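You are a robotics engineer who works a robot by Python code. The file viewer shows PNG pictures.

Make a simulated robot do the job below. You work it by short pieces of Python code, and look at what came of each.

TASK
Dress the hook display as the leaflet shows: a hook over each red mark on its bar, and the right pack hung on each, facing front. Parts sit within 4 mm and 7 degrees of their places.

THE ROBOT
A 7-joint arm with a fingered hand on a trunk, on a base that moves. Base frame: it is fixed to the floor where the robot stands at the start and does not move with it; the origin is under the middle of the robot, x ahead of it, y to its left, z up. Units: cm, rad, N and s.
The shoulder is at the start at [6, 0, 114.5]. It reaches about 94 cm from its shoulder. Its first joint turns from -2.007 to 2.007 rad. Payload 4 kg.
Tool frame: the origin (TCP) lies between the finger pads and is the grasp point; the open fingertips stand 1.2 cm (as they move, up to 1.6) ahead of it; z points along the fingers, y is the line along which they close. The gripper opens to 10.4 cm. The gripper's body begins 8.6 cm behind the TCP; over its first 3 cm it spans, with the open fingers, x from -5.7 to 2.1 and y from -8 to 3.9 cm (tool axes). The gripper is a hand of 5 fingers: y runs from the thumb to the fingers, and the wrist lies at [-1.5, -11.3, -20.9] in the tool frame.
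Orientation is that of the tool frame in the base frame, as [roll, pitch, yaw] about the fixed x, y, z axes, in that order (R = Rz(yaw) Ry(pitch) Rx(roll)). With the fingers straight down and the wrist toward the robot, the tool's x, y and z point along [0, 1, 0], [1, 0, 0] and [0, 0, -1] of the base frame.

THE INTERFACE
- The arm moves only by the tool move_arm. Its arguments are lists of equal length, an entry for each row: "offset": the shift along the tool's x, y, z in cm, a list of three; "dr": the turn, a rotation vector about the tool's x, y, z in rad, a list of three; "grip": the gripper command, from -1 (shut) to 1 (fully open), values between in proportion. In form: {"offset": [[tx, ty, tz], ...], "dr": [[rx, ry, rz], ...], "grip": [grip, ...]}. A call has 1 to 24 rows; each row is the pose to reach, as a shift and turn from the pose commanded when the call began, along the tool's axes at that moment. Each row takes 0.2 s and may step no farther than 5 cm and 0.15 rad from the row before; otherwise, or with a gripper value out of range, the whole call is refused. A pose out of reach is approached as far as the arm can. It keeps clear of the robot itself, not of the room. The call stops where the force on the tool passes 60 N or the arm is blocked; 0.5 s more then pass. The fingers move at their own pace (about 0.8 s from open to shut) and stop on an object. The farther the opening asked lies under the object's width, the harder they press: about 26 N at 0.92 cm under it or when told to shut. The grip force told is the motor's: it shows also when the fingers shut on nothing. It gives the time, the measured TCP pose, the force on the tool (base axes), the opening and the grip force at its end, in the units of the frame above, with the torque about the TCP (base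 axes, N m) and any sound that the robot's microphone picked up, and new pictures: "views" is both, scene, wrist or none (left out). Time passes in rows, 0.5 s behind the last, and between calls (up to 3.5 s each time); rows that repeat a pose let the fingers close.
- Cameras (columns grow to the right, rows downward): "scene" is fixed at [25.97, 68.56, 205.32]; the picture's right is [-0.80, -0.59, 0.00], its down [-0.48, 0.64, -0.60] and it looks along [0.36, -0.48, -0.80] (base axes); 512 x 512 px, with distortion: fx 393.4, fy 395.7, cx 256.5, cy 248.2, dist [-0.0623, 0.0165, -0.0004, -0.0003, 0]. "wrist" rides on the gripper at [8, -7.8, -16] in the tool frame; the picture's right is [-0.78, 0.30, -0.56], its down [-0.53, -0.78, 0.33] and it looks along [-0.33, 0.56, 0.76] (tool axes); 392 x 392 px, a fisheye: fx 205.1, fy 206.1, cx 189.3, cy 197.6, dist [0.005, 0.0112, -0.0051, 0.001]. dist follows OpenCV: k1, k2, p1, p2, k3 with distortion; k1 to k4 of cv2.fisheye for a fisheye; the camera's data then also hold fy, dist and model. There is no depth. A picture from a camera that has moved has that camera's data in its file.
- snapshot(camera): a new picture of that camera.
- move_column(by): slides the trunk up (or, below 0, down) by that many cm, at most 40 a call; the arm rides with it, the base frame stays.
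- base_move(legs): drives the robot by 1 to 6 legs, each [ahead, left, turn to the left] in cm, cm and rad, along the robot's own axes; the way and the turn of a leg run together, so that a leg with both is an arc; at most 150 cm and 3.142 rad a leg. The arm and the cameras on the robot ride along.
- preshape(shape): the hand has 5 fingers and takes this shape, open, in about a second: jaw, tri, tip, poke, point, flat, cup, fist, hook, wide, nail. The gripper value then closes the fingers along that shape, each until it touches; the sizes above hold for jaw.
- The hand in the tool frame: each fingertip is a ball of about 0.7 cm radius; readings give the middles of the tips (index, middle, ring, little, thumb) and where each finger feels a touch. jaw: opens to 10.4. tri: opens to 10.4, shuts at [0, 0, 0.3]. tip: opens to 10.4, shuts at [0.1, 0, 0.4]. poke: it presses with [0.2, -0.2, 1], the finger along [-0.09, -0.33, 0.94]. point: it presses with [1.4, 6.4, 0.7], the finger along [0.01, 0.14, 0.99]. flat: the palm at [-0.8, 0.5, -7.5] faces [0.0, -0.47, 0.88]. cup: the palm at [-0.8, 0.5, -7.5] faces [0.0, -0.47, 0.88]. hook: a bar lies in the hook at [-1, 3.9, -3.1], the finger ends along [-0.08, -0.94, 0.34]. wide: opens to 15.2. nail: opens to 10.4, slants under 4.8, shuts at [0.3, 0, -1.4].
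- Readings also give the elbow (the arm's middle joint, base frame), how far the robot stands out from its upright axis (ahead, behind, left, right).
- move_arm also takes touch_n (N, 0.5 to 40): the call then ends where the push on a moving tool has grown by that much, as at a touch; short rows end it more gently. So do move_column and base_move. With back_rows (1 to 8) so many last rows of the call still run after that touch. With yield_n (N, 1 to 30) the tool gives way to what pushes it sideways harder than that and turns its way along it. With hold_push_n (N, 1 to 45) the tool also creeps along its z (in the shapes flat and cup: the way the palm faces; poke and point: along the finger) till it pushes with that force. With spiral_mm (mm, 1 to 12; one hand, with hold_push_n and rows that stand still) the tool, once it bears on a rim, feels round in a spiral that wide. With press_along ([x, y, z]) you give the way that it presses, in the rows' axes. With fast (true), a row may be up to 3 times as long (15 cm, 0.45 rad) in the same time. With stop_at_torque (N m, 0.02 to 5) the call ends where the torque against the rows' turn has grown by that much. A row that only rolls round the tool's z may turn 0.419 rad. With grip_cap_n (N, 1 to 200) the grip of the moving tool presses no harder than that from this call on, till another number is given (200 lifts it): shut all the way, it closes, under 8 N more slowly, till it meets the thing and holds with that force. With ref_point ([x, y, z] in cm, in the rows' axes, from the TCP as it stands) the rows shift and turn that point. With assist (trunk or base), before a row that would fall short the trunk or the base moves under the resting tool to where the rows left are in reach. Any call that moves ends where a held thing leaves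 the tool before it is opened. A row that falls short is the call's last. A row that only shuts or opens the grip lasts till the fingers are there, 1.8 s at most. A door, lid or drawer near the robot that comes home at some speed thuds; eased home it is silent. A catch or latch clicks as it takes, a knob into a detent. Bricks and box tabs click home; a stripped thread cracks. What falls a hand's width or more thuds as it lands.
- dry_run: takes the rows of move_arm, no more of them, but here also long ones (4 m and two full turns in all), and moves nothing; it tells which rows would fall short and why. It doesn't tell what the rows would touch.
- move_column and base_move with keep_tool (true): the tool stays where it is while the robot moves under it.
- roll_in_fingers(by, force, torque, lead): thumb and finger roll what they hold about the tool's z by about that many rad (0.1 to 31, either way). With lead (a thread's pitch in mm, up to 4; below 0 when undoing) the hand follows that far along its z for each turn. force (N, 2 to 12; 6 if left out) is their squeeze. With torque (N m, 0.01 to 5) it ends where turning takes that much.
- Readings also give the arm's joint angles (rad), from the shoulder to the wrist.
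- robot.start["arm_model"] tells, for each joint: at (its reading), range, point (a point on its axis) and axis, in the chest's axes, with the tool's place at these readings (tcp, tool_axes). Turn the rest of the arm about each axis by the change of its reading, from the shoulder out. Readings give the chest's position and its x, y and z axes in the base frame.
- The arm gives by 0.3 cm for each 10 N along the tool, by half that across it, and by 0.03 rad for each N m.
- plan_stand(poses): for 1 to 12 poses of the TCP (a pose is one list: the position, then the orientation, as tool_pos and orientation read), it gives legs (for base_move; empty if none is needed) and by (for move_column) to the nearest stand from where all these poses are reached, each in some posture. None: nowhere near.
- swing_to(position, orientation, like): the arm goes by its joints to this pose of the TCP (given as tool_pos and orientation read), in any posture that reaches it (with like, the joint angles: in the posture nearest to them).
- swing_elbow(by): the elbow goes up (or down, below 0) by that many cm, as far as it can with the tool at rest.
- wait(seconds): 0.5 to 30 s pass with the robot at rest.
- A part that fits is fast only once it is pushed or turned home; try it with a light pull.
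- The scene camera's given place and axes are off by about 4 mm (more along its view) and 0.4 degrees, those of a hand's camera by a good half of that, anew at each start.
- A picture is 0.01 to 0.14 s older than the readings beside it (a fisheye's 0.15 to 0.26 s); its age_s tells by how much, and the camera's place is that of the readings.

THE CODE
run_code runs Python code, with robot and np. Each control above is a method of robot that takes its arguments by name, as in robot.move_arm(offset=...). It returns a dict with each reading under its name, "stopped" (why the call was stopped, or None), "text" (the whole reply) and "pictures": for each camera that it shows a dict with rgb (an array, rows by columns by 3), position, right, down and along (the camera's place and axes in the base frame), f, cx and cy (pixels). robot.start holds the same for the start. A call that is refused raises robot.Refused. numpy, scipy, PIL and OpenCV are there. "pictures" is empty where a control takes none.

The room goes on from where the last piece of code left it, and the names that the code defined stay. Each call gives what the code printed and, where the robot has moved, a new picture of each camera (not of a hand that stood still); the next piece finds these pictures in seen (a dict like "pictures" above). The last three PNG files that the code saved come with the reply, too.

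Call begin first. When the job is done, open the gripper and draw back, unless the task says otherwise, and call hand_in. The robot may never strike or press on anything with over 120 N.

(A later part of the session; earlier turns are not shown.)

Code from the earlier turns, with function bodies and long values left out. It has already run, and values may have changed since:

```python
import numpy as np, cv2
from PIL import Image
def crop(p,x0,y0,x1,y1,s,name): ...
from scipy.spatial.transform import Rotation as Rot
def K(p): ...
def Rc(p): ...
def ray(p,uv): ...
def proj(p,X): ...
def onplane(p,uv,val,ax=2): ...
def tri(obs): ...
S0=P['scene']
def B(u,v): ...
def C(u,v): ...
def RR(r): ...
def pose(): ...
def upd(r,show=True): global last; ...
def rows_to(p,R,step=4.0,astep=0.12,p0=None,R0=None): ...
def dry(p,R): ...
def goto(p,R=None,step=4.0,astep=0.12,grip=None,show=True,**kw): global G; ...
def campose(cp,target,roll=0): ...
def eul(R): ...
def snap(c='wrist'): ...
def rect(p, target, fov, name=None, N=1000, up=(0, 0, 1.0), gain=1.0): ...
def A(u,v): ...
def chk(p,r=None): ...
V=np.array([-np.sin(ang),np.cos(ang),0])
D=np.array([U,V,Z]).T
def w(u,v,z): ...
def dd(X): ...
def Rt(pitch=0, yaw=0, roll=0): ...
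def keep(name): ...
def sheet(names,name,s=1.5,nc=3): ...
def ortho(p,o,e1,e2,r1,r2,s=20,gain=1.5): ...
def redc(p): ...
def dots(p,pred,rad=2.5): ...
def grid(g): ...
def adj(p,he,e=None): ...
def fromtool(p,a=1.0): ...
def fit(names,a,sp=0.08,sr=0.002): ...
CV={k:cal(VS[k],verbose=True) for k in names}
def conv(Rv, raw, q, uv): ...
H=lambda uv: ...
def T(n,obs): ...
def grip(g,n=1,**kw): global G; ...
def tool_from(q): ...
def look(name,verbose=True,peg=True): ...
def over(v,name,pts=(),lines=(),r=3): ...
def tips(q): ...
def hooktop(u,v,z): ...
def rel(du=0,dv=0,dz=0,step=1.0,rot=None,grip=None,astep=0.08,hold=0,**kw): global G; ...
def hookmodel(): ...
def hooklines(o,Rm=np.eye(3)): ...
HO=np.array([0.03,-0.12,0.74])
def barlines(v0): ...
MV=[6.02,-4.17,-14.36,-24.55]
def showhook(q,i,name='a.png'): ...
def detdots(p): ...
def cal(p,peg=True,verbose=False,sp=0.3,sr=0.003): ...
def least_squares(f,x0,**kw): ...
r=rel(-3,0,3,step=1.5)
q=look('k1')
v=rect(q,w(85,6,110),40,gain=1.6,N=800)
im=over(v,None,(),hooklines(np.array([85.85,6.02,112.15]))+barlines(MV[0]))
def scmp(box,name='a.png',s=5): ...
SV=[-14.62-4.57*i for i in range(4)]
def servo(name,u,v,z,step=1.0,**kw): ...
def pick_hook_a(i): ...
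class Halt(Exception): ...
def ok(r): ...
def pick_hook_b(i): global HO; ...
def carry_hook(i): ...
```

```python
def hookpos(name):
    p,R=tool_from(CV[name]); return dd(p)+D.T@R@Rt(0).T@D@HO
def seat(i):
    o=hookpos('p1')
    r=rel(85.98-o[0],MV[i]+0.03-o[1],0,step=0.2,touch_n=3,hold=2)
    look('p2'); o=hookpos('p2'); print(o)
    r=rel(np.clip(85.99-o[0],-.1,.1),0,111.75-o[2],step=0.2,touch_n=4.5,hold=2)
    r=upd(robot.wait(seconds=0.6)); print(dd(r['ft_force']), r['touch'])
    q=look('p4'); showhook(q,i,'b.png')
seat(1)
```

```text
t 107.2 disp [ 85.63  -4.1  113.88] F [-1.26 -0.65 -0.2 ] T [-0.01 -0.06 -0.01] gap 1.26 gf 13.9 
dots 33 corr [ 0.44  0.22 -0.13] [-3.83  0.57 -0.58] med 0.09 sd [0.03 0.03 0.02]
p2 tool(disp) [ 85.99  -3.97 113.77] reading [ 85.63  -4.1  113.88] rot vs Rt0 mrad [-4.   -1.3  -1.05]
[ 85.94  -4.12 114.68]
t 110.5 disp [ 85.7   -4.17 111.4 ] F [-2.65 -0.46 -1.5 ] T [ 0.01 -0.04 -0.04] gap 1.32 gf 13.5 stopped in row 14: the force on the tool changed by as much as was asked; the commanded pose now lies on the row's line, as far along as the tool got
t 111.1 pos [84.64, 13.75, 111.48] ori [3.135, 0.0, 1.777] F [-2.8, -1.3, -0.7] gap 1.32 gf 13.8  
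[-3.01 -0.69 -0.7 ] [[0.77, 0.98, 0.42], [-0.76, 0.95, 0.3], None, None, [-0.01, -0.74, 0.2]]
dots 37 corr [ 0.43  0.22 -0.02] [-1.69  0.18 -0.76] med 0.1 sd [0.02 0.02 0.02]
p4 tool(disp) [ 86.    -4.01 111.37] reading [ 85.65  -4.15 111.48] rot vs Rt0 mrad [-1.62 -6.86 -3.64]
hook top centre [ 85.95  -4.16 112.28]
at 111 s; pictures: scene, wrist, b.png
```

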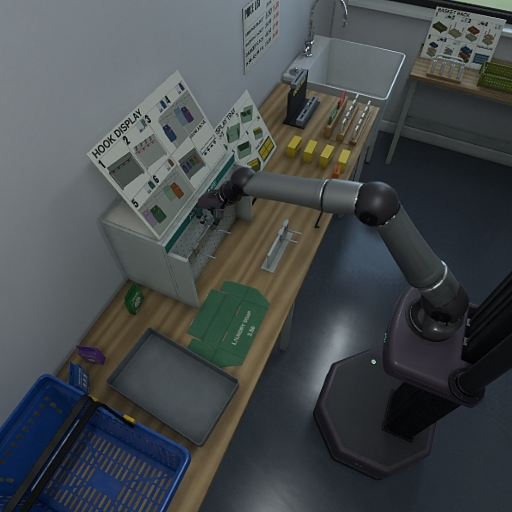

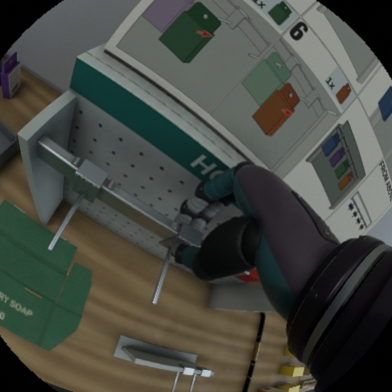

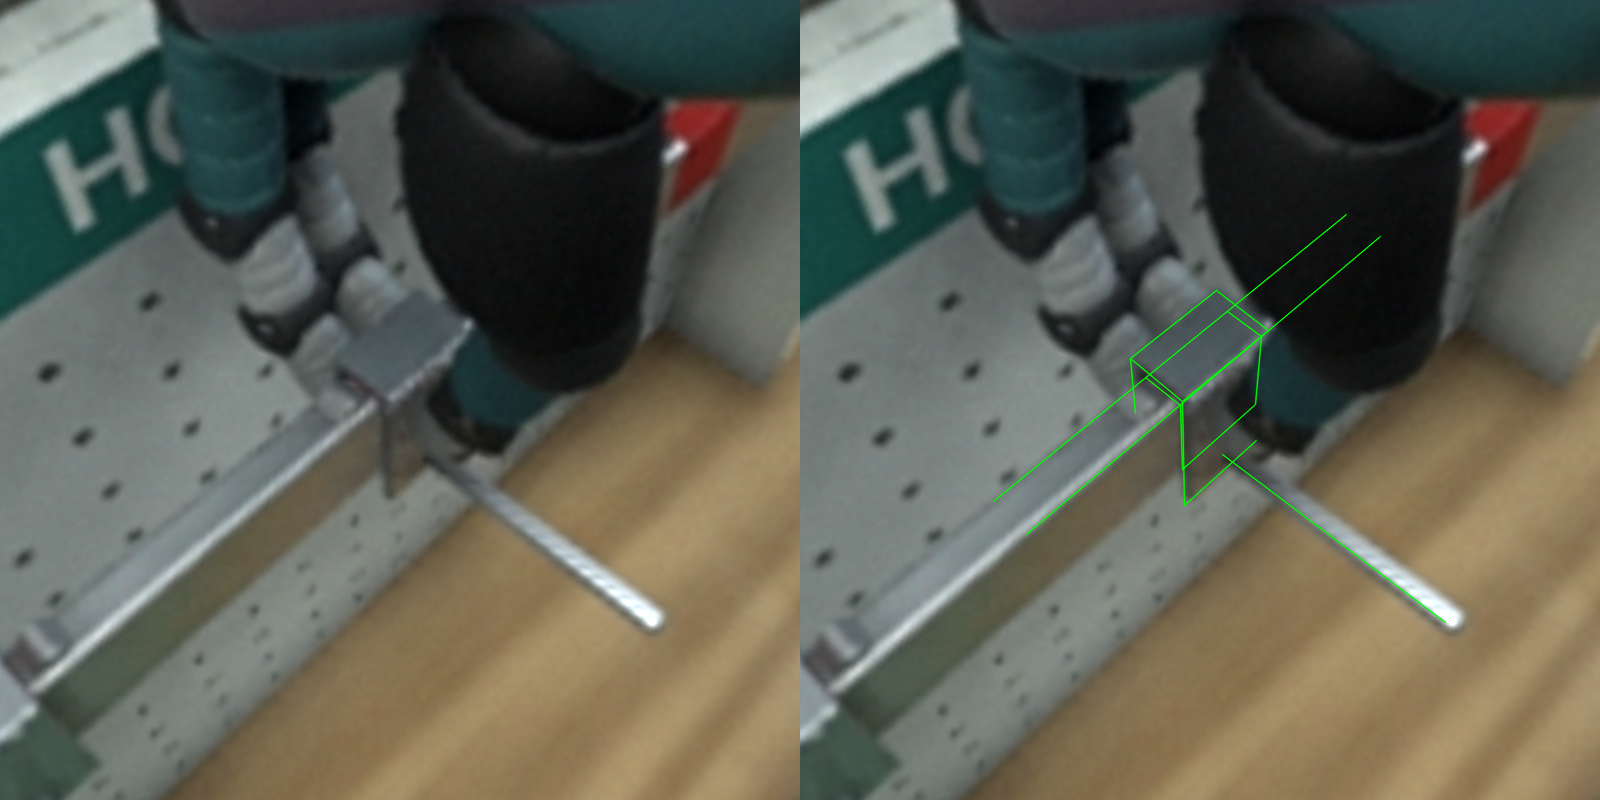

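```python
def lean_seat(i):
    r=rel(-0.1,0,0,grip_cap_n=4,hold=2)
    r=rel(0,0,0,rot=(0,-0.16,0),astep=0.03,hold=2); print(r['touch'])
    r=rel(0,0,-0.5,step=0.1,touch_n=3,hold=2)
    r=upd(robot.wait(seconds=0.6)); print(dd(r['ft_force']), r['touch'])
    q=look('p5')
    v=rect(q,w(85.8,MV[i],110),45,gain=1.6,N=800); im=over(v,None,(),hooklines(np.array([85.85,MV[i],112.15]))); Image.fromarray(np.hstack([v['rgb'],im])).save('a.png')
lean_seat(1)
```

```text
t 112.3 disp [ 85.68  -4.11 111.74] F [-2.28  1.3  -1.6 ] T [-0.03 -0.06  0.04] gap 1.32 gf 4.7 
t 114.3 disp [ 85.65  -4.15 111.66] F [-0.53 -0.09 -0.5 ] T [ 0.01  0.03 -0.01] gap 1.35 gf 4.1 
[[0.78, 0.87, 0.27], [-0.96, 0.96, 0.31], None, None, [-0.02, -0.78, 0.42]]
t 116.4 disp [ 85.79  -4.18 111.36] F [-2.07 -0.58  1.  ] T [-0.02  0.01 -0.04] gap 1.46 gf 3.8 stopped in row 8: the force on the tool changed by as much as was asked; the commanded pose now lies on the row's line, as far along as the tool got
t 117.0 pos [84.78, 13.75, 111.37] ori [2.983, 0.004, 1.78] F [-0.8, -0.2, 1.4] gap 1.41 gf 4.6  
[-0.82 -0.03  1.4 ] [[0.8, 0.88, 0.38], [-0.97, 0.88, 0.26], None, None, [0.07, -0.69, 0.36]]
dots 63 corr [ 0.29  0.24 -0.03] [-1.93 -0.25 -2.09] med 0.11 sd [0.03 0.02 0.01]
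p5 tool(disp) [ 85.98  -3.99 111.32] reading [ 85.79  -4.18 111.37] rot vs Rt0 mrad [  -6.01 -158.4    -1.52]
at 117 s; pictures: scene, wrist, a.png
```

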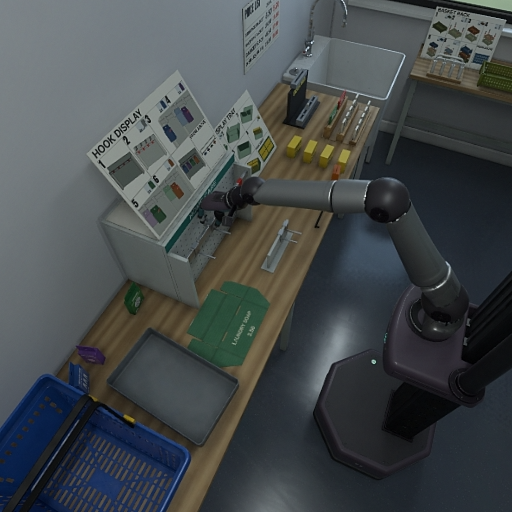

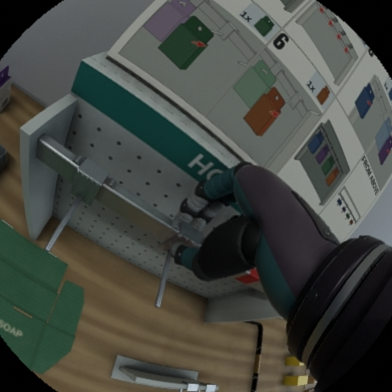

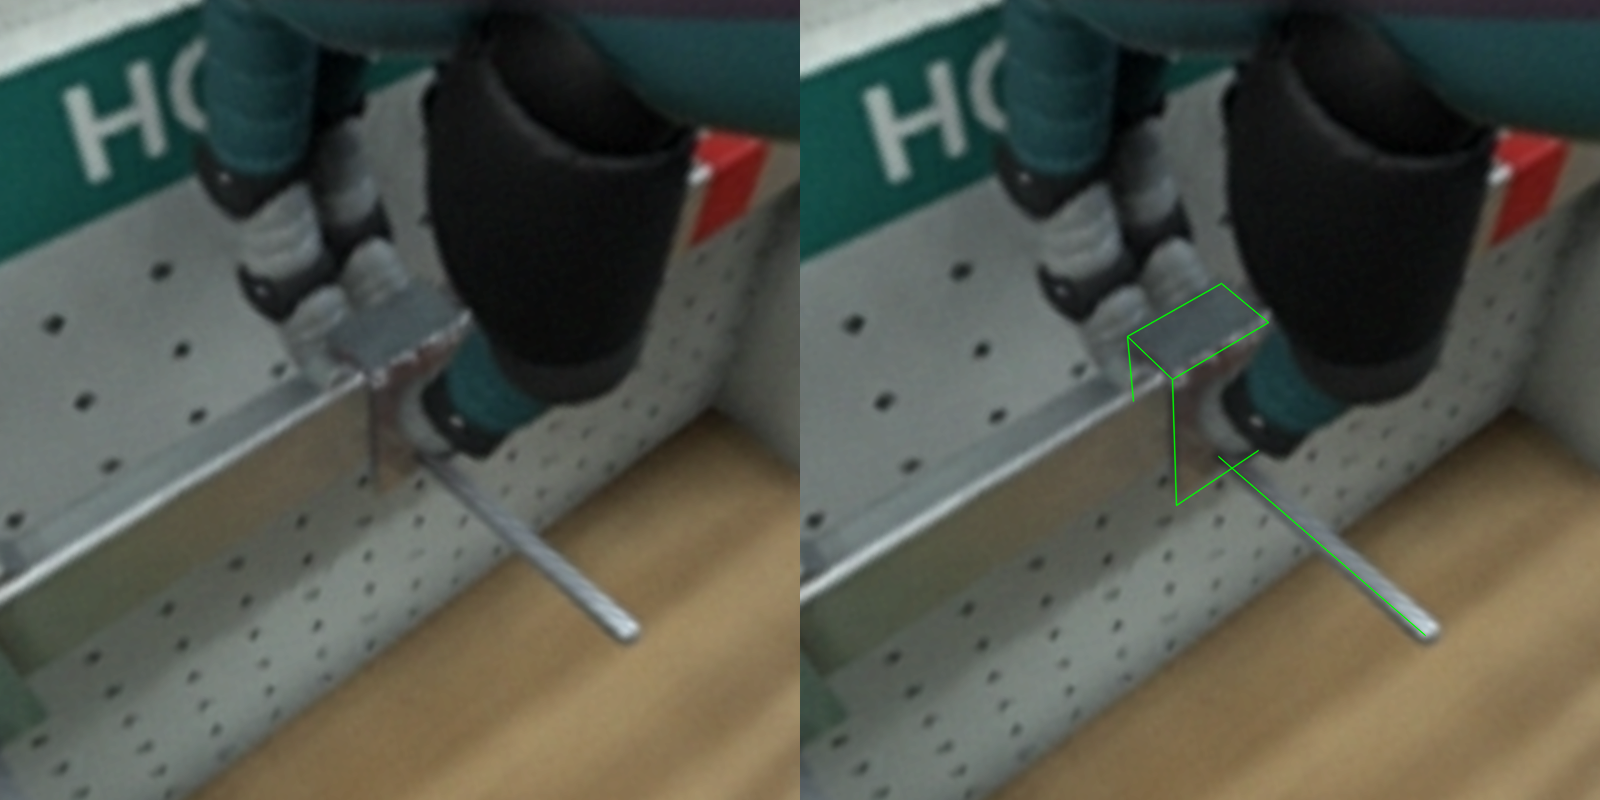

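```python
def release_hook():
    r=grip(-0.56); print(r.get('touch'))
    ok(rel(-0.1,0,2.8,step=0.7,touch_n=5))
    ok(rel(-4,0,2,step=1.5))
release_hook()
goto(w(72,-15,114),Rt(0))
pick_hook_a(2)
```

```text
t 118.5 pos [84.81, 13.77, 111.35] ori [2.981, 0.004, 1.78] F [0.0, -0.7, 0.0] gap 2.23 gf 0.0  
None
t 120.1 disp [ 85.64  -4.13 114.17] F [0.7  0.87 0.3 ] T [-0.01  0.    0.  ] gap 2.23 gf 0.1 
t 121.3 disp [ 81.66  -4.09 116.18] F [-0.59  0.12 -0.5 ] T [ 0.04 -0.01  0.  ] gap 2.23 gf 0.1 
t 122.6 pos [73.56, 0.13, 114.01] ori [-3.141, 0.002, 1.778] F [0.1, -0.1, 0.9] gap 2.23 gf 0.1  
t 123.4 pos [73.56, 0.12, 114.01] ori [-3.139, 0.002, 1.778] F [0.6, -0.5, 0.3] gap 3.56 gf 0.1  
t 124.8 pos [72.53, -8.95, 103.96] ori [-3.139, 0.0, 1.778] F [-0.7, -0.2, 0.0] gap 3.56 gf 0.1  
t 126.9 pos [72.78, -8.58, 96.93] ori [3.135, -0.004, 1.786] F [-0.3, -0.1, 1.2] gap 3.56 gf 0.0  
dots 110 corr [ 0.07 -0.19 -0.34] [-2.24 -0.76 -0.23] med 0.05 sd [0.02 0.02 0.03]
g0 tool(disp) [ 69.42 -23.76  96.55] reading [ 69.41 -23.52  96.93] rot vs Rt0 mrad [ 2.19 -7.22  5.76]
t 127.9 disp [ 69.12 -23.61  95.43] F [ 0.17 -0.14 -0.6 ] T [ 0.02  0.04 -0.04] gap 3.56 gf 0.1 
dots 101 corr [ 0.17 -0.06 -0.31] [-0.14  0.04 -0.52] med 0.05 sd [0.02 0.02 0.03]
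g1 tool(disp) [ 69.22 -23.67  95.09] reading [ 69.12 -23.61  95.43] rot vs Rt0 mrad [-1.39  2.03 -2.72]
at 128 s; pictures: scene, wrist, a.png
```

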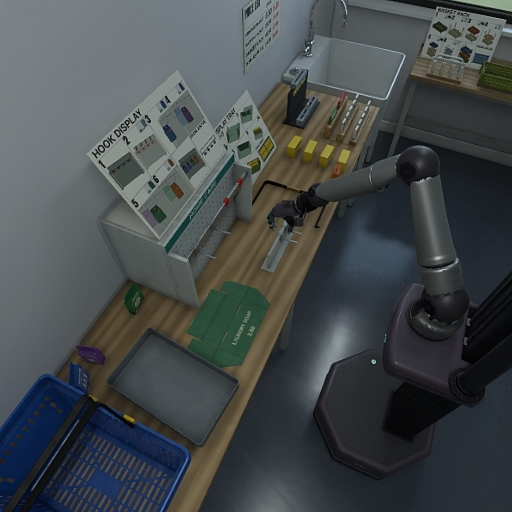

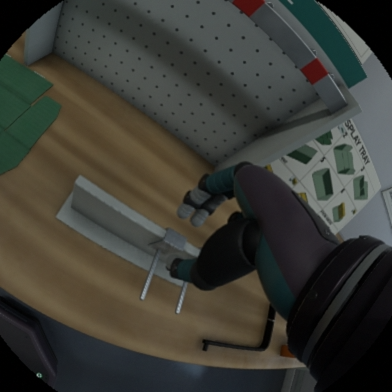

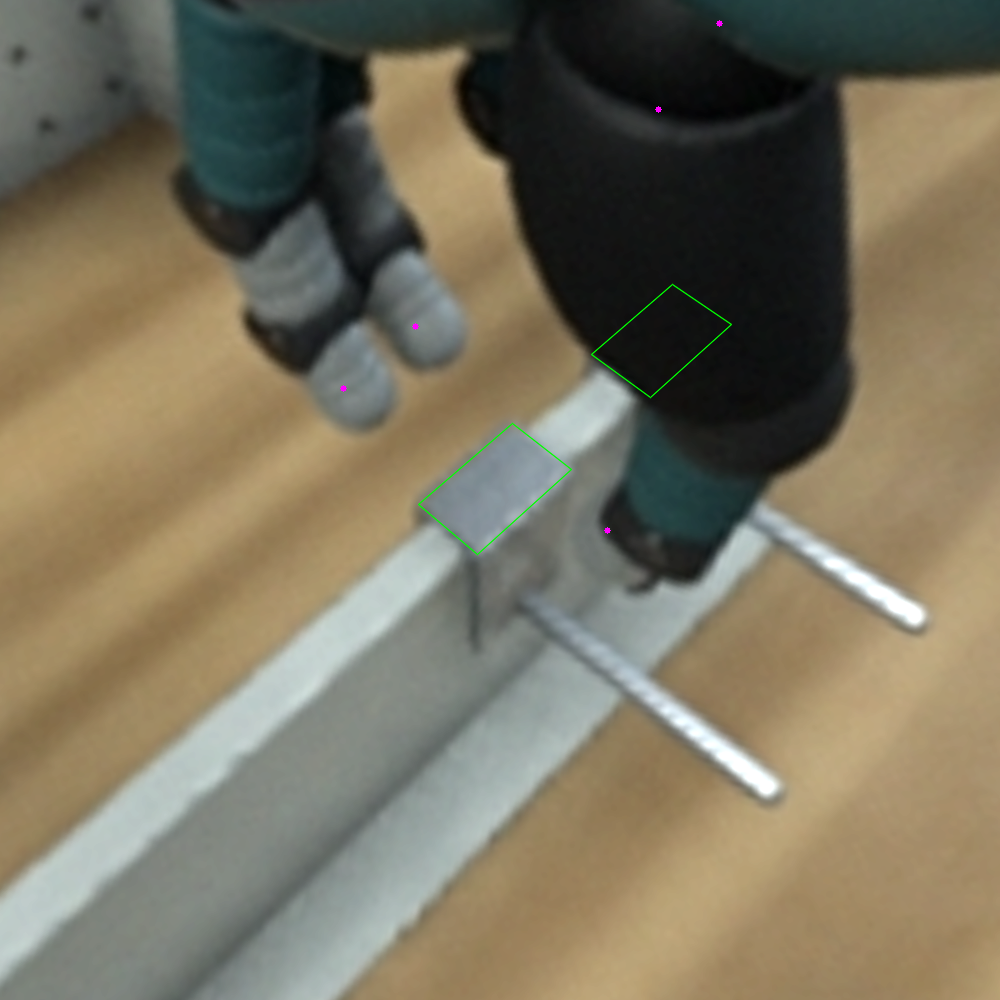

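```python
pick_hook_b(2); carry_hook(2)
```

```text
t 129.4 disp [ 69.06 -23.54  93.07] F [ 0.2  -0.04 -0.8 ] T [0.01 0.01 0.01] gap 3.56 gf 0.1 
t 131.4 pos [72.63, -8.64, 92.87] ori [-3.141, 0.001, 1.778] F [3.5, 0.2, 1.0] gap 1.25 gf 7.8  
[[0.91, 0.89, 0.33], [-0.81, 0.89, 0.39], None, None, [-0.01, -0.59, 0.3]] [ 1.43 -0.16  0.16]
t 132.2 disp [ 69.23 -23.57  92.87] F [3.75 0.33 0.3 ] T [ 0.02 -0.02 -0.01] gap 1.23 gf 13.9 
dots 100 corr [ 0.09 -0.11 -0.32] [-0.37  2.66  0.17] med 0.06 sd [0.02 0.02 0.03]
g2 tool(disp) [ 69.2  -23.7   92.54] reading [ 69.23 -23.57  92.87] rot vs Rt0 mrad [-1.45  1.21 -3.68]
HO [-0.1  -0.06  0.79]
t 133.4 disp [ 69.08 -23.6   94.29] F [ 4.06 -0.15 -1.7 ] T [ 0.01 -0.06 -0.04] gap 1.22 gf 13.8 
t 135.9 disp [ 69.05 -23.51  99.44] F [ 0.12  0.08 -0.3 ] T [ 0.01  0.04 -0.03] gap 1.17 gf 14.0 
[[1.01, 0.87, 0.32], [-0.9, 0.84, 0.44], None, None, [0.01, -0.8, 0.29]]
t 137.4 pos [74.35, -3.45, 118.04] ori [-3.141, 0.002, 1.778] F [-0.5, 0.2, -0.1] gap 1.14 gf 14.5  
t 138.6 pos [81.41, 2.22, 118.19] ori [3.141, -0.006, 1.788] F [-0.1, -1.0, -0.1] gap 1.13 gf 13.8  
t 141.1 pos [85.41, 3.18, 117.3] ori [3.141, 0.005, 1.778] F [0.4, -0.3, -0.1] gap 1.14 gf 13.9  
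dots 53 corr [0.24 0.1  0.13] [-1.55 -0.34 -1.01] med 0.06 sd [0.02 0.02 0.01]
p0 tool(disp) [ 84.39 -14.63 117.37] reading [ 84.2  -14.65 117.3 ] rot vs Rt0 mrad [-6.48 -0.45 -2.91]
t 142.9 disp [ 84.96 -14.13 114.07] F [-0.21  0.45  0.8 ] T [-0.01 -0.02 -0.03] gap 1.14 gf 13.7 
dots 60 corr [0.35 0.02 0.21] [-3.2   0.15 -0.44] med 0.09 sd [0.02 0.02 0.01]
p1 tool(disp) [ 85.29 -14.28 114.27] reading [ 84.96 -14.13 114.07] rot vs Rt0 mrad [-6.75  0.24 -2.76]
hook top centre [ 85.19 -14.33 115.05]
at 143 s; pictures: scene, wrist, a.png
```

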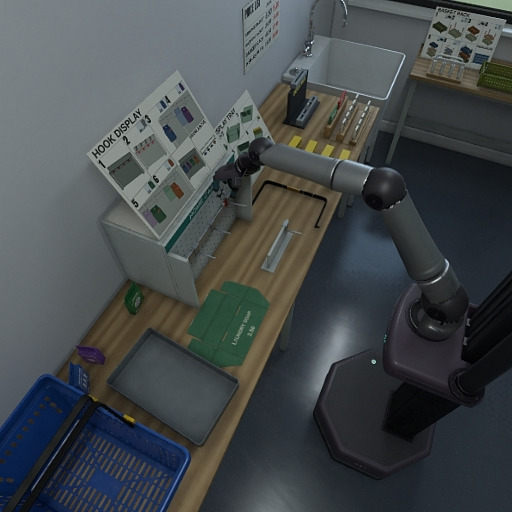

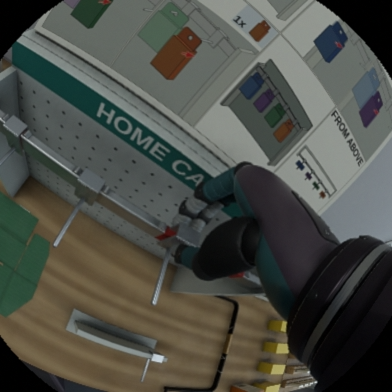

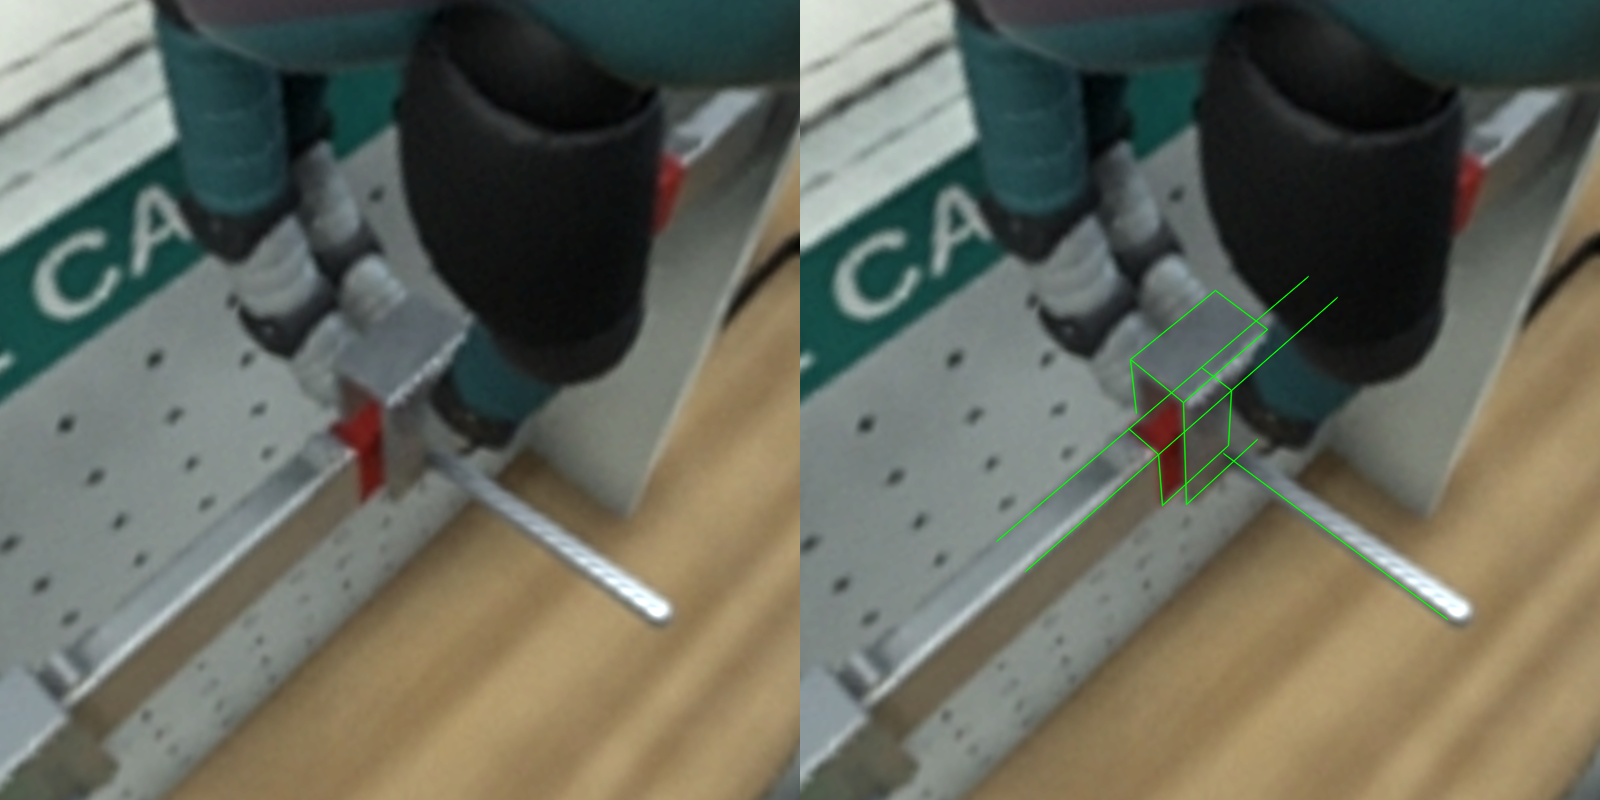

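```python
seat(2)
```

```text
t 144.4 disp [ 85.75 -14.27 113.97] F [-1.81 -0.84 -0.2 ] T [ 0.01 -0.05 -0.04] gap 1.08 gf 14.2 
dots 50 corr [0.38 0.09 0.03] [-2.83 -0.24 -0.79] med 0.08 sd [0.02 0.02 0.01]
p2 tool(disp) [ 86.08 -14.23 114.04] reading [ 85.75 -14.27 113.97] rot vs Rt0 mrad [-8.41 -2.26 -3.78]
[ 85.99 -14.28 114.82]
t 148.5 disp [ 85.82 -14.38 111.34] F [-0.02  1.33  1.1 ] T [-0.02 -0.02  0.02] gap 1.13 gf 13.9 stopped in row 18: the force on the tool changed by as much as was asked; the commanded pose now lies on the row's line, as far along as the tool got
t 149.1 pos [86.93, 3.78, 111.35] ori [3.14, 0.005, 1.778] F [0.1, -0.7, 0.5] gap 1.13 gf 14.0  
[-0.05 -0.71  0.5 ] [[0.86, 0.79, 0.31], [-0.73, 0.82, 0.39], None, None, [0.06, -0.75, 0.41]]
dots 61 corr [ 0.29  0.15 -0.02] [-2.66  0.21 -1.52] med 0.06 sd [0.01 0.01 0.01]
p4 tool(disp) [ 86.09 -14.3  111.39] reading [ 85.82 -14.38 111.35] rot vs Rt0 mrad [-7.79 -1.47 -3.76]
hook top centre [ 86.   -14.35 112.18]
at 149 s; pictures: scene, wrist, b.png
```

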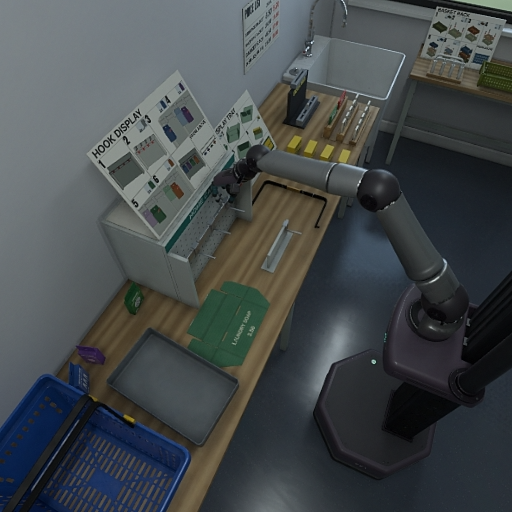

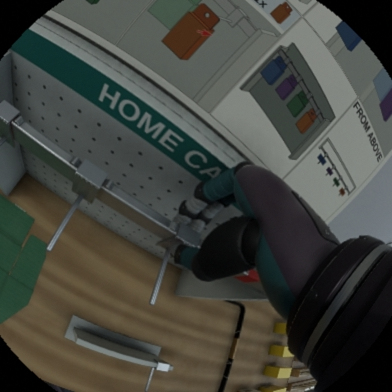

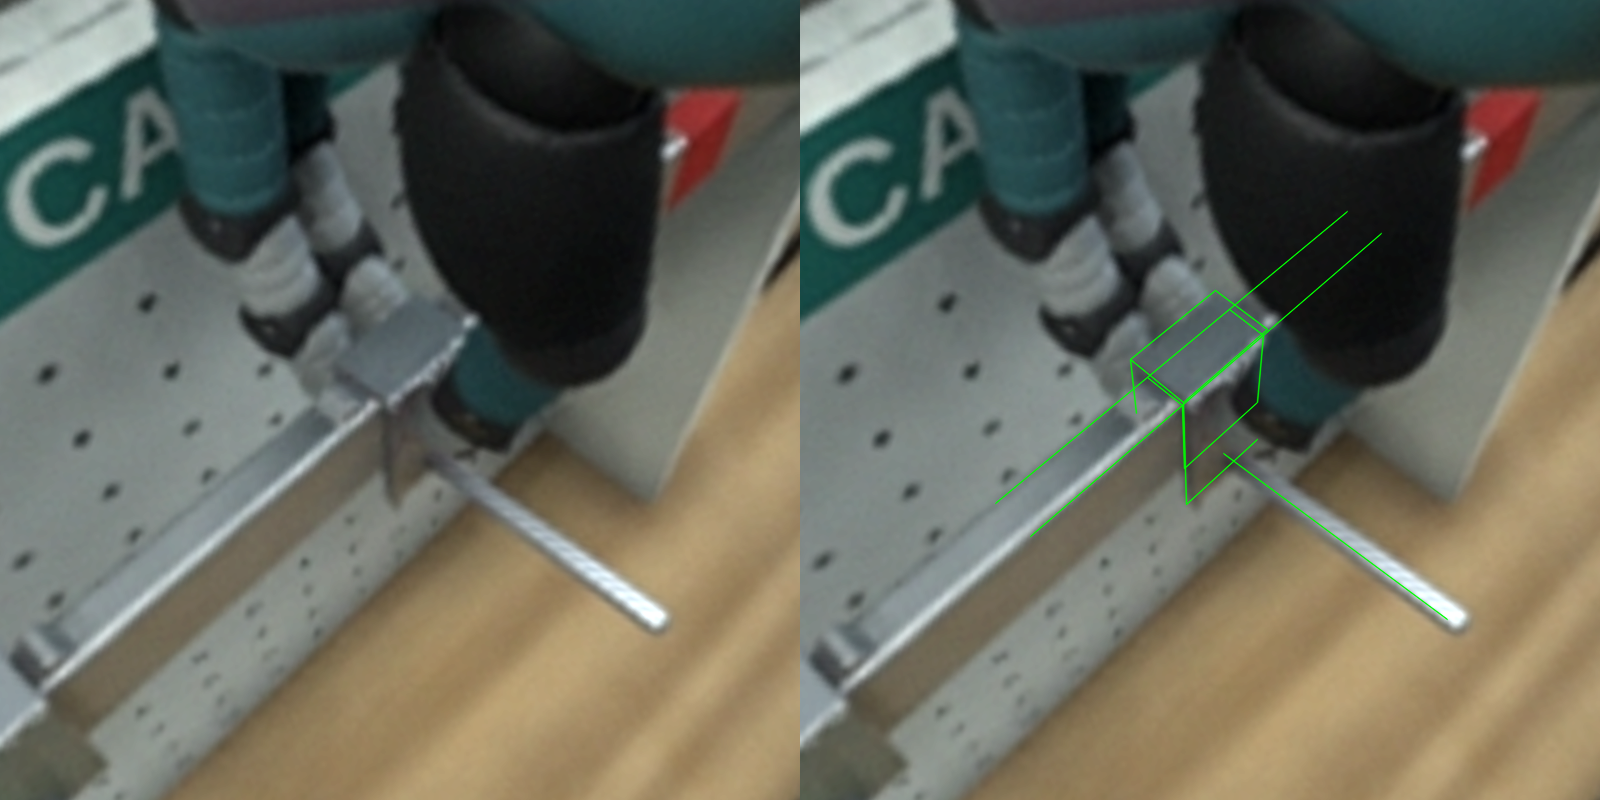

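```python
lean_seat(2); import shutil; shutil.copy('a.png','b.png')
release_hook()
goto(w(72,-24,114),Rt(0))
pick_hook_a(3)
```

```text
t 150.3 disp [ 85.76 -14.41 111.33] F [-1.24  1.39  1.5 ] T [-0.01 -0.09 -0.03] gap 1.27 gf 4.3 
t 152.1 disp [ 85.7  -14.31 111.35] F [-1.3  -0.34  0.8 ] T [-0.03  0.02 -0.04] gap 1.13 gf 4.3 
[[0.91, 0.81, 0.39], [-0.98, 0.82, 0.38], None, None, [0.03, -0.76, 0.49]]
t 153.7 disp [ 85.65 -14.37 111.09] F [-1.25  0.37  3.4 ] T [-0.02 -0.01 -0.03] gap 1.13 gf 4.1 
t 154.3 pos [86.77, 3.75, 111.09] ori [2.983, 0.007, 1.775] F [0.5, -0.4, 3.2] gap 1.13 gf 3.4  
[ 0.41 -0.5   3.2 ] [[0.8, 0.77, 0.34], [-0.88, 0.82, 0.39], None, None, [-0.01, -0.78, 0.39]]
dots 85 corr [ 0.41  0.07 -0.  ] [-1.27 -0.61 -0.14] med 0.07 sd [0.01 0.01 0.01]
p5 tool(disp) [ 86.04 -14.31 111.09] reading [ 85.65 -14.37 111.09] rot vs Rt0 mrad [  -7.48 -160.01   -4.7 ]
t 155.8 pos [86.85, 3.82, 110.88] ori [2.975, 0.002, 1.777] F [-0.3, -0.6, 0.2] gap 2.21 gf 0.1  
None
t 157.4 disp [ 85.55 -14.27 113.57] F [1.03 0.5  0.1 ] T [-0.04  0.04  0.01] gap 2.21 gf 0.1 
t 158.4 disp [ 81.55 -14.25 115.61] F [-0.08 -0.39  0.4 ] T [ 0.01  0.01 -0.02] gap 2.21 gf 0.0 
t 159.8 pos [75.42, -8.73, 114.14] ori [-3.138, -0.001, 1.778] F [0.4, -0.4, -0.6] gap 2.21 gf 0.0  
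t 160.6 pos [75.39, -8.75, 114.15] ori [-3.138, -0.001, 1.778] F [0.2, -0.5, 0.3] gap 3.5 gf 0.0  
t 161.8 pos [73.65, -13.23, 104.05] ori [-3.138, -0.002, 1.778] F [0.4, 0.0, -0.5] gap 3.5 gf 0.0  
t 163.2 pos [73.64, -13.38, 96.93] ori [3.139, 0.004, 1.788] F [0.0, 0.1, 0.7] gap 3.5 gf 0.0  
dots 98 corr [ 0.18 -0.07 -0.2 ] [-2.86  1.96 -6.08] med 0.05 sd [0.03 0.02 0.03]
g0 tool(disp) [ 69.27 -28.54  96.66] reading [ 69.25 -28.4   96.93] rot vs Rt0 mrad [-6.09 -1.49  1.59]
t 164.2 disp [ 69.2  -28.09  95.38] F [ 0.22 -0.87 -0.9 ] T [-0.03  0.02  0.  ] gap 3.5 gf 0.0 
dots 93 corr [ 0.18 -0.16 -0.35] [-0.51 -2.37 -0.77] med 0.05 sd [0.03 0.02 0.03]
g1 tool(disp) [ 69.32 -28.33  94.98] reading [ 69.2  -28.09  95.38] rot vs Rt0 mrad [-2.71 -5.68  8.47]
at 164 s; pictures: scene, wrist, b.png, a.png
```

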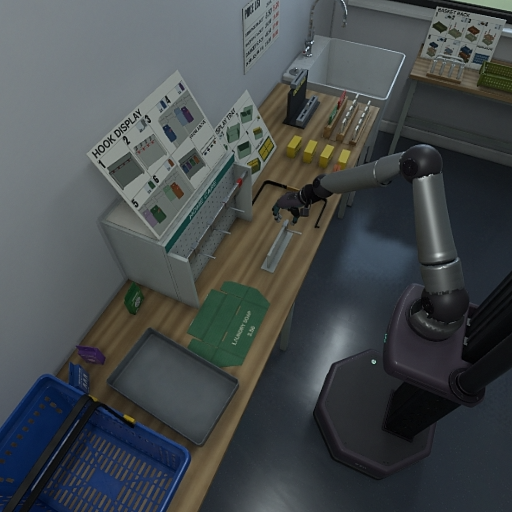

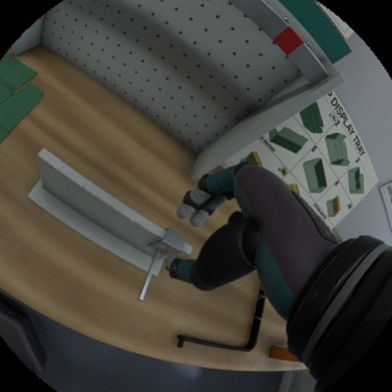

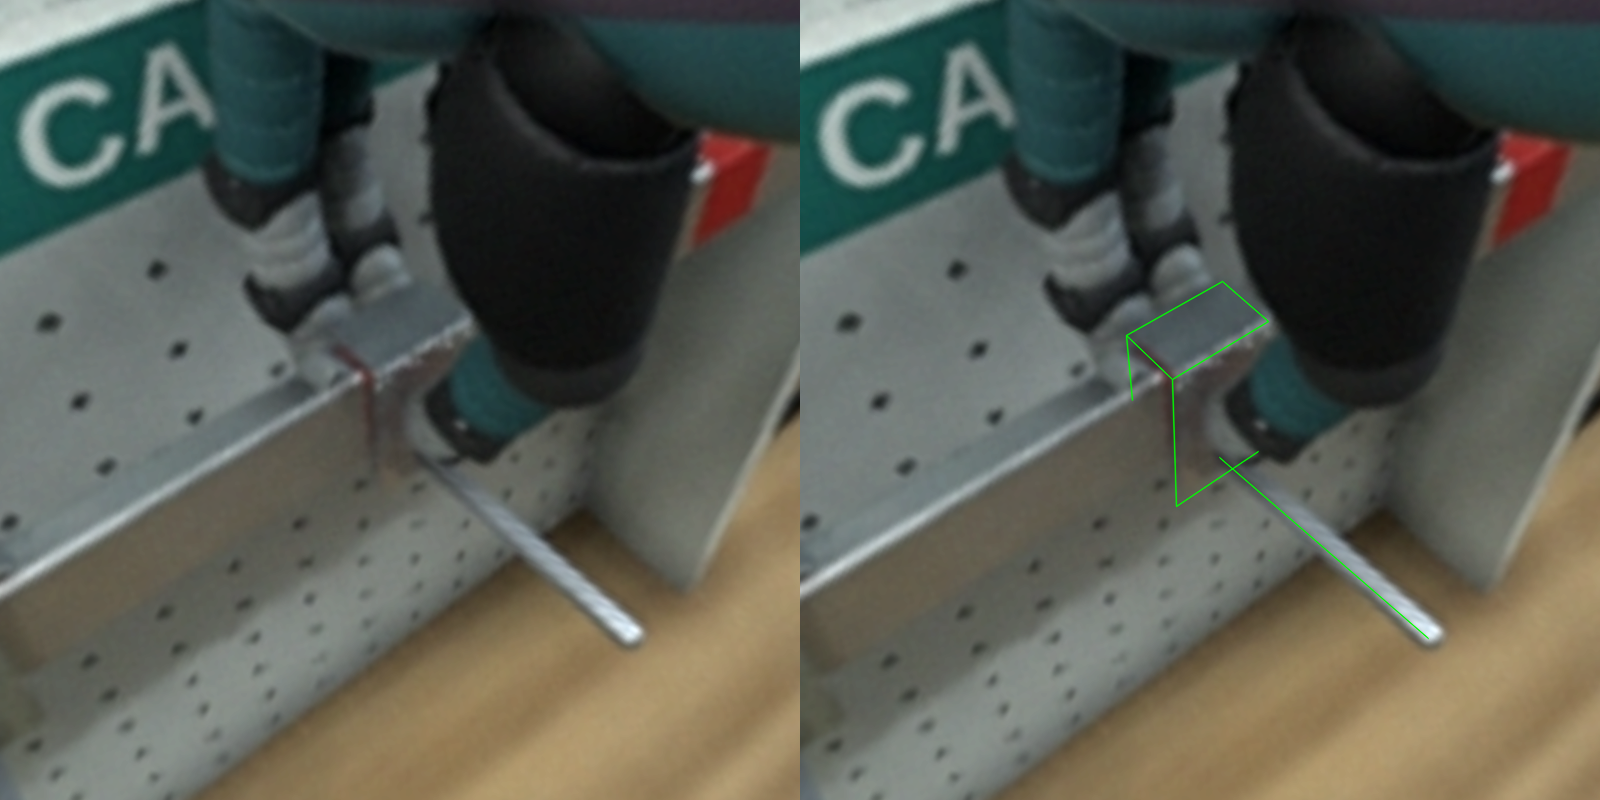

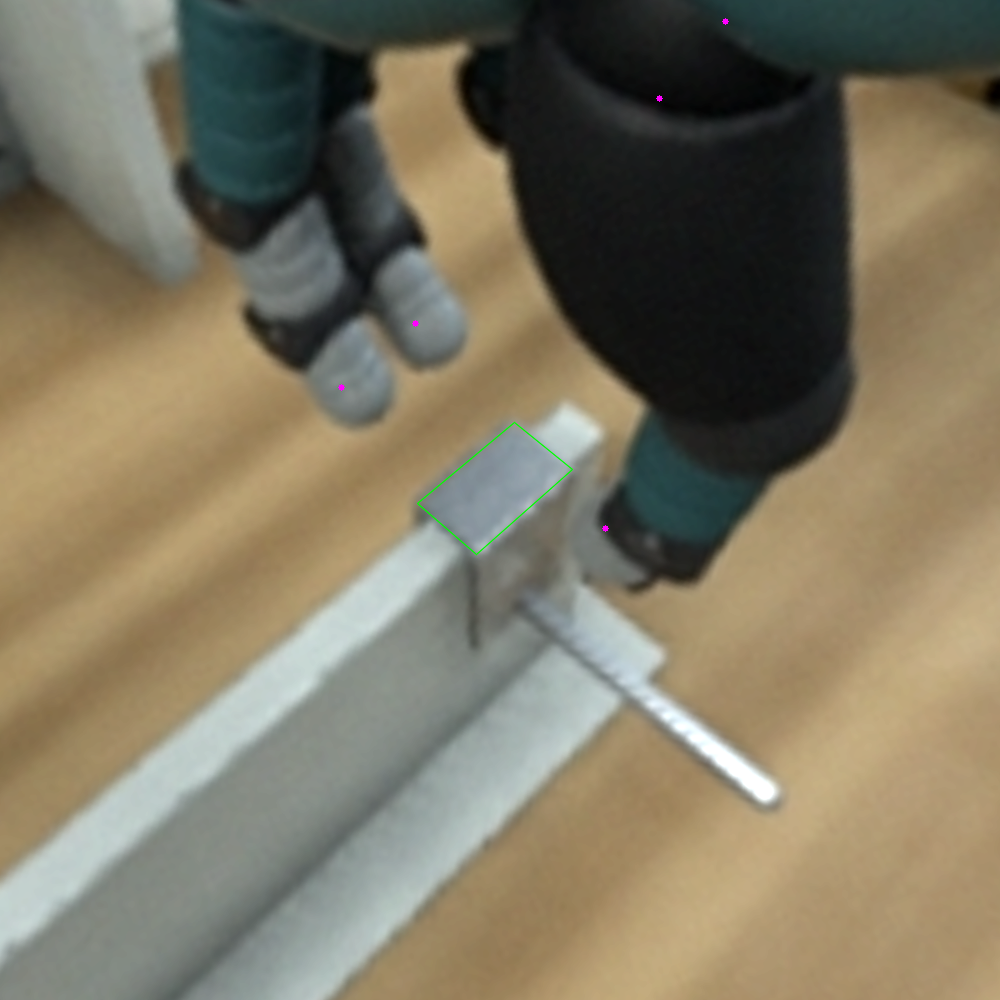

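```python
pick_hook_b(3); carry_hook(3)
```

```text
t 165.7 disp [ 68.99 -27.97  93.08] F [-0.1  -0.49  0.7 ] T [-0.01 -0.04  0.02] gap 3.5 gf 0.0 
t 168.0 pos [73.33, -13.01, 93.09] ori [3.138, 0.002, 1.781] F [2.2, -0.3, -0.4] gap 1.07 gf 7.6  
[[0.9, 1.05, 0.35], [-0.85, 1.09, 0.4], None, None, [-0.01, -0.48, 0.32]] [1.13 0.08 0.  ]
t 168.7 disp [ 69.04 -27.99  93.08] F [2.6  0.67 0.  ] T [ 0.01 -0.04 -0.05] gap 1.05 gf 13.7 
dots 90 corr [ 0.04 -0.18 -0.44] [ 0.16 -0.51  0.64] med 0.05 sd [0.02 0.02 0.04]
g2 tool(disp) [ 69.04 -28.21  92.58] reading [ 69.04 -27.99  93.08] rot vs Rt0 mrad [-2.27 -4.26 -0.89]
HO [ 0.06 -0.12  0.75]
t 170.7 disp [ 69.02 -28.05  94.5 ] F [1.43 0.   0.9 ] T [ 0.02 -0.02 -0.02] gap 1.05 gf 14.3 
t 173.3 disp [ 68.84 -27.94  99.55] F [ 0.9  -0.09 -0.2 ] T [-0.02 -0.02 -0.05] gap 1.04 gf 13.9 
[[0.92, 1.03, 0.38], [-0.88, 1.11, 0.32], None, None, [0.05, -0.53, 0.21]]
t 175.4 pos [76.0, -11.2, 117.85] ori [-3.134, 0.004, 1.777] F [-1.2, -0.1, -0.1] gap 1.06 gf 14.5  
t 176.5 pos [83.57, -7.4, 117.96] ori [3.141, 0.0, 1.78] F [0.2, 0.1, 0.1] gap 1.06 gf 13.8  
t 178.7 pos [87.53, -6.64, 117.6] ori [-3.14, 0.0, 1.78] F [0.0, -0.3, -0.7] gap 1.06 gf 14.3  
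dots 64 corr [ 0.18 -0.21  0.03] [-0.96 -0.44 -0.28] med 0.06 sd [0.02 0.02 0.01]
p0 tool(disp) [ 84.35 -24.88 117.6 ] reading [ 84.24 -24.69 117.6 ] rot vs Rt0 mrad [-0.6   0.81 -1.47]
t 180.7 disp [ 85.04 -24.22 114.19] F [-0.29  0.57 -0.2 ] T [-0.01  0.   -0.06] gap 1.06 gf 13.9 
dots 67 corr [ 0.39 -0.14  0.02] [-1.21 -0.89 -0.92] med 0.08 sd [0.02 0.02 0.01]
p1 tool(disp) [ 85.32 -24.31 114.23] reading [ 85.04 -24.22 114.19] rot vs Rt0 mrad [-1.32 -0.62 -2.  ]
hook top centre [ 85.38 -24.43 114.99]
at 181 s; pictures: scene, wrist, a.png
```

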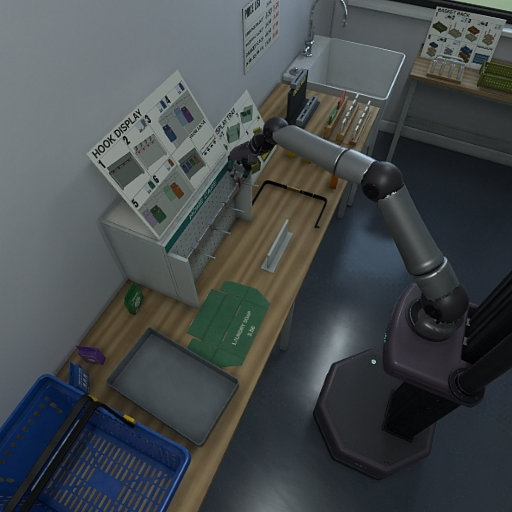

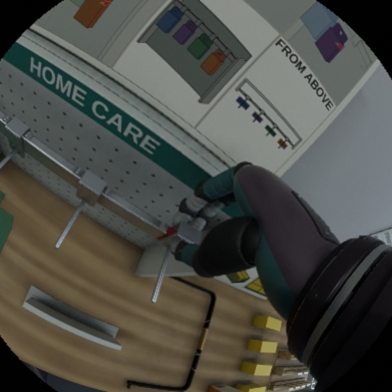

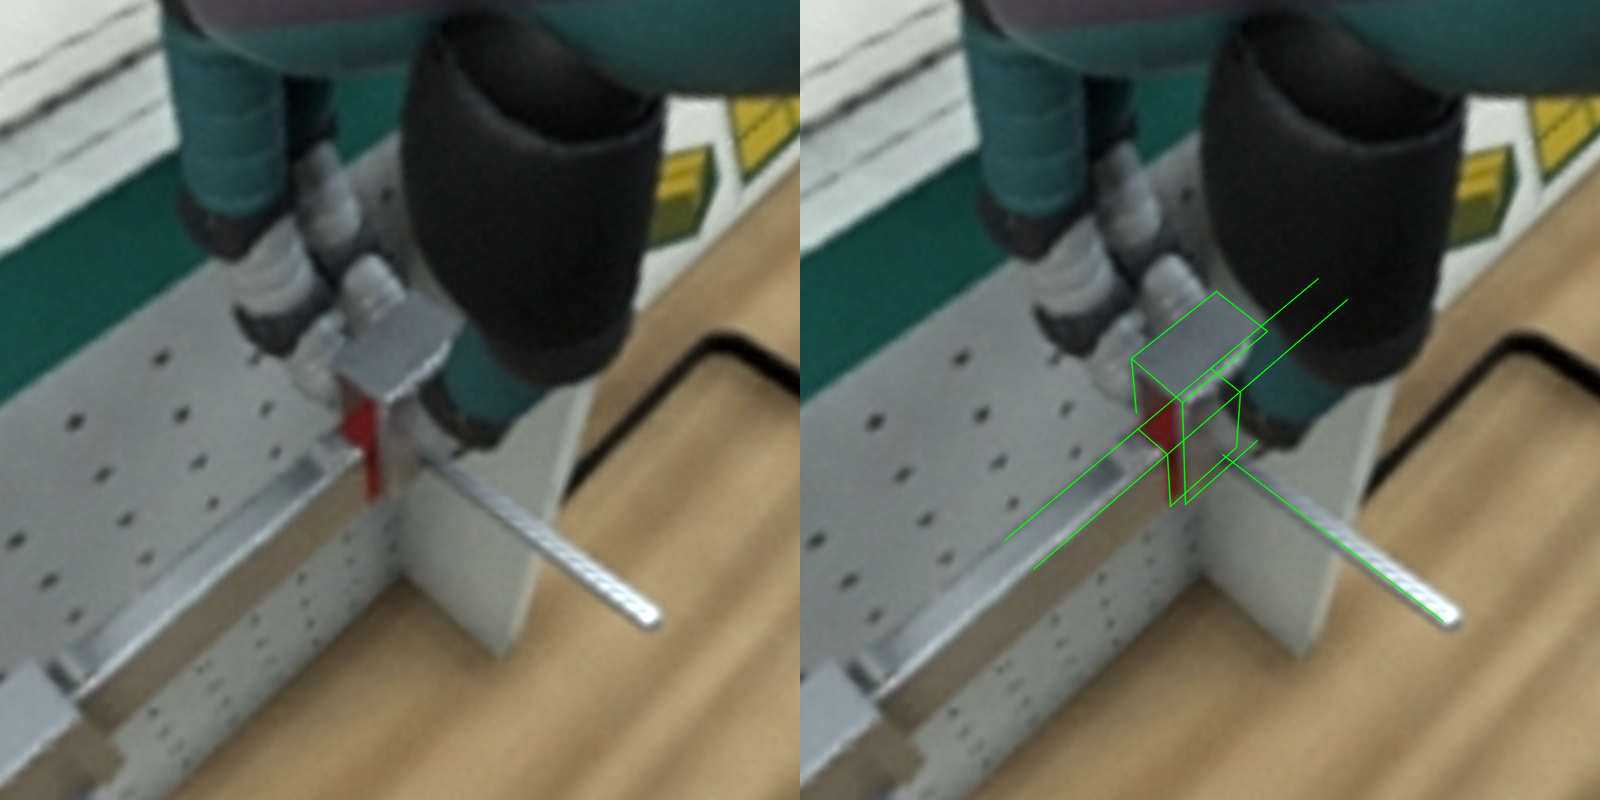

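```python
MV[3]=-24.48
seat(3)
c=w(98.5,-24,123); 
n=np.array([-0.86,0,0.51]); e2=w(0.51,0,0.86)
im=ortho(CV['p1'],w(92.6,0,118.3),-V,e2,(8,32),(15,0),60,gain=1.5); Image.fromarray(im).save('c.png')
```

```text
t 182.1 disp [ 85.55 -24.19 114.18] F [-0.51  0.01 -0.5 ] T [0.   0.02 0.  ] gap 1.06 gf 14.1 
dots 60 corr [ 0.4  -0.09  0.01] [-2.83  1.12 -1.51] med 0.07 sd [0.02 0.02 0.01]
p2 tool(disp) [ 85.92 -24.38 114.16] reading [ 85.55 -24.19 114.18] rot vs Rt0 mrad [-2.41  0.09 -3.11]
[ 85.97 -24.49 114.91]
t 186.1 disp [ 85.62 -24.25 111.47] F [-1.28 -0.24  1.3 ] T [0.02 0.02 0.  ] gap 1.02 gf 14.2 stopped in row 17: the force on the tool changed by as much as was asked; the commanded pose now lies on the row's line, as far along as the tool got
t 186.7 pos [88.75, -5.88, 111.48] ori [3.141, 0.0, 1.78] F [-1.6, -1.2, 1.8] gap 1.07 gf 14.1  
[-1.81 -0.84  1.8 ] [[0.78, 1.03, 0.35], [-0.88, 1.03, 0.45], None, None, [0.04, -0.45, 0.31]]
dots 75 corr [ 0.42 -0.09 -0.06] [-1.41  1.63  0.24] med 0.09 sd [0.01 0.01 0.01]
p4 tool(disp) [ 85.94 -24.34 111.41] reading [ 85.59 -24.2  111.48] rot vs Rt0 mrad [-1.51  0.03 -1.79]
hook top centre [ 86.   -24.45 112.16]
at 187 s; pictures: scene, wrist, b.png, c.png
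```

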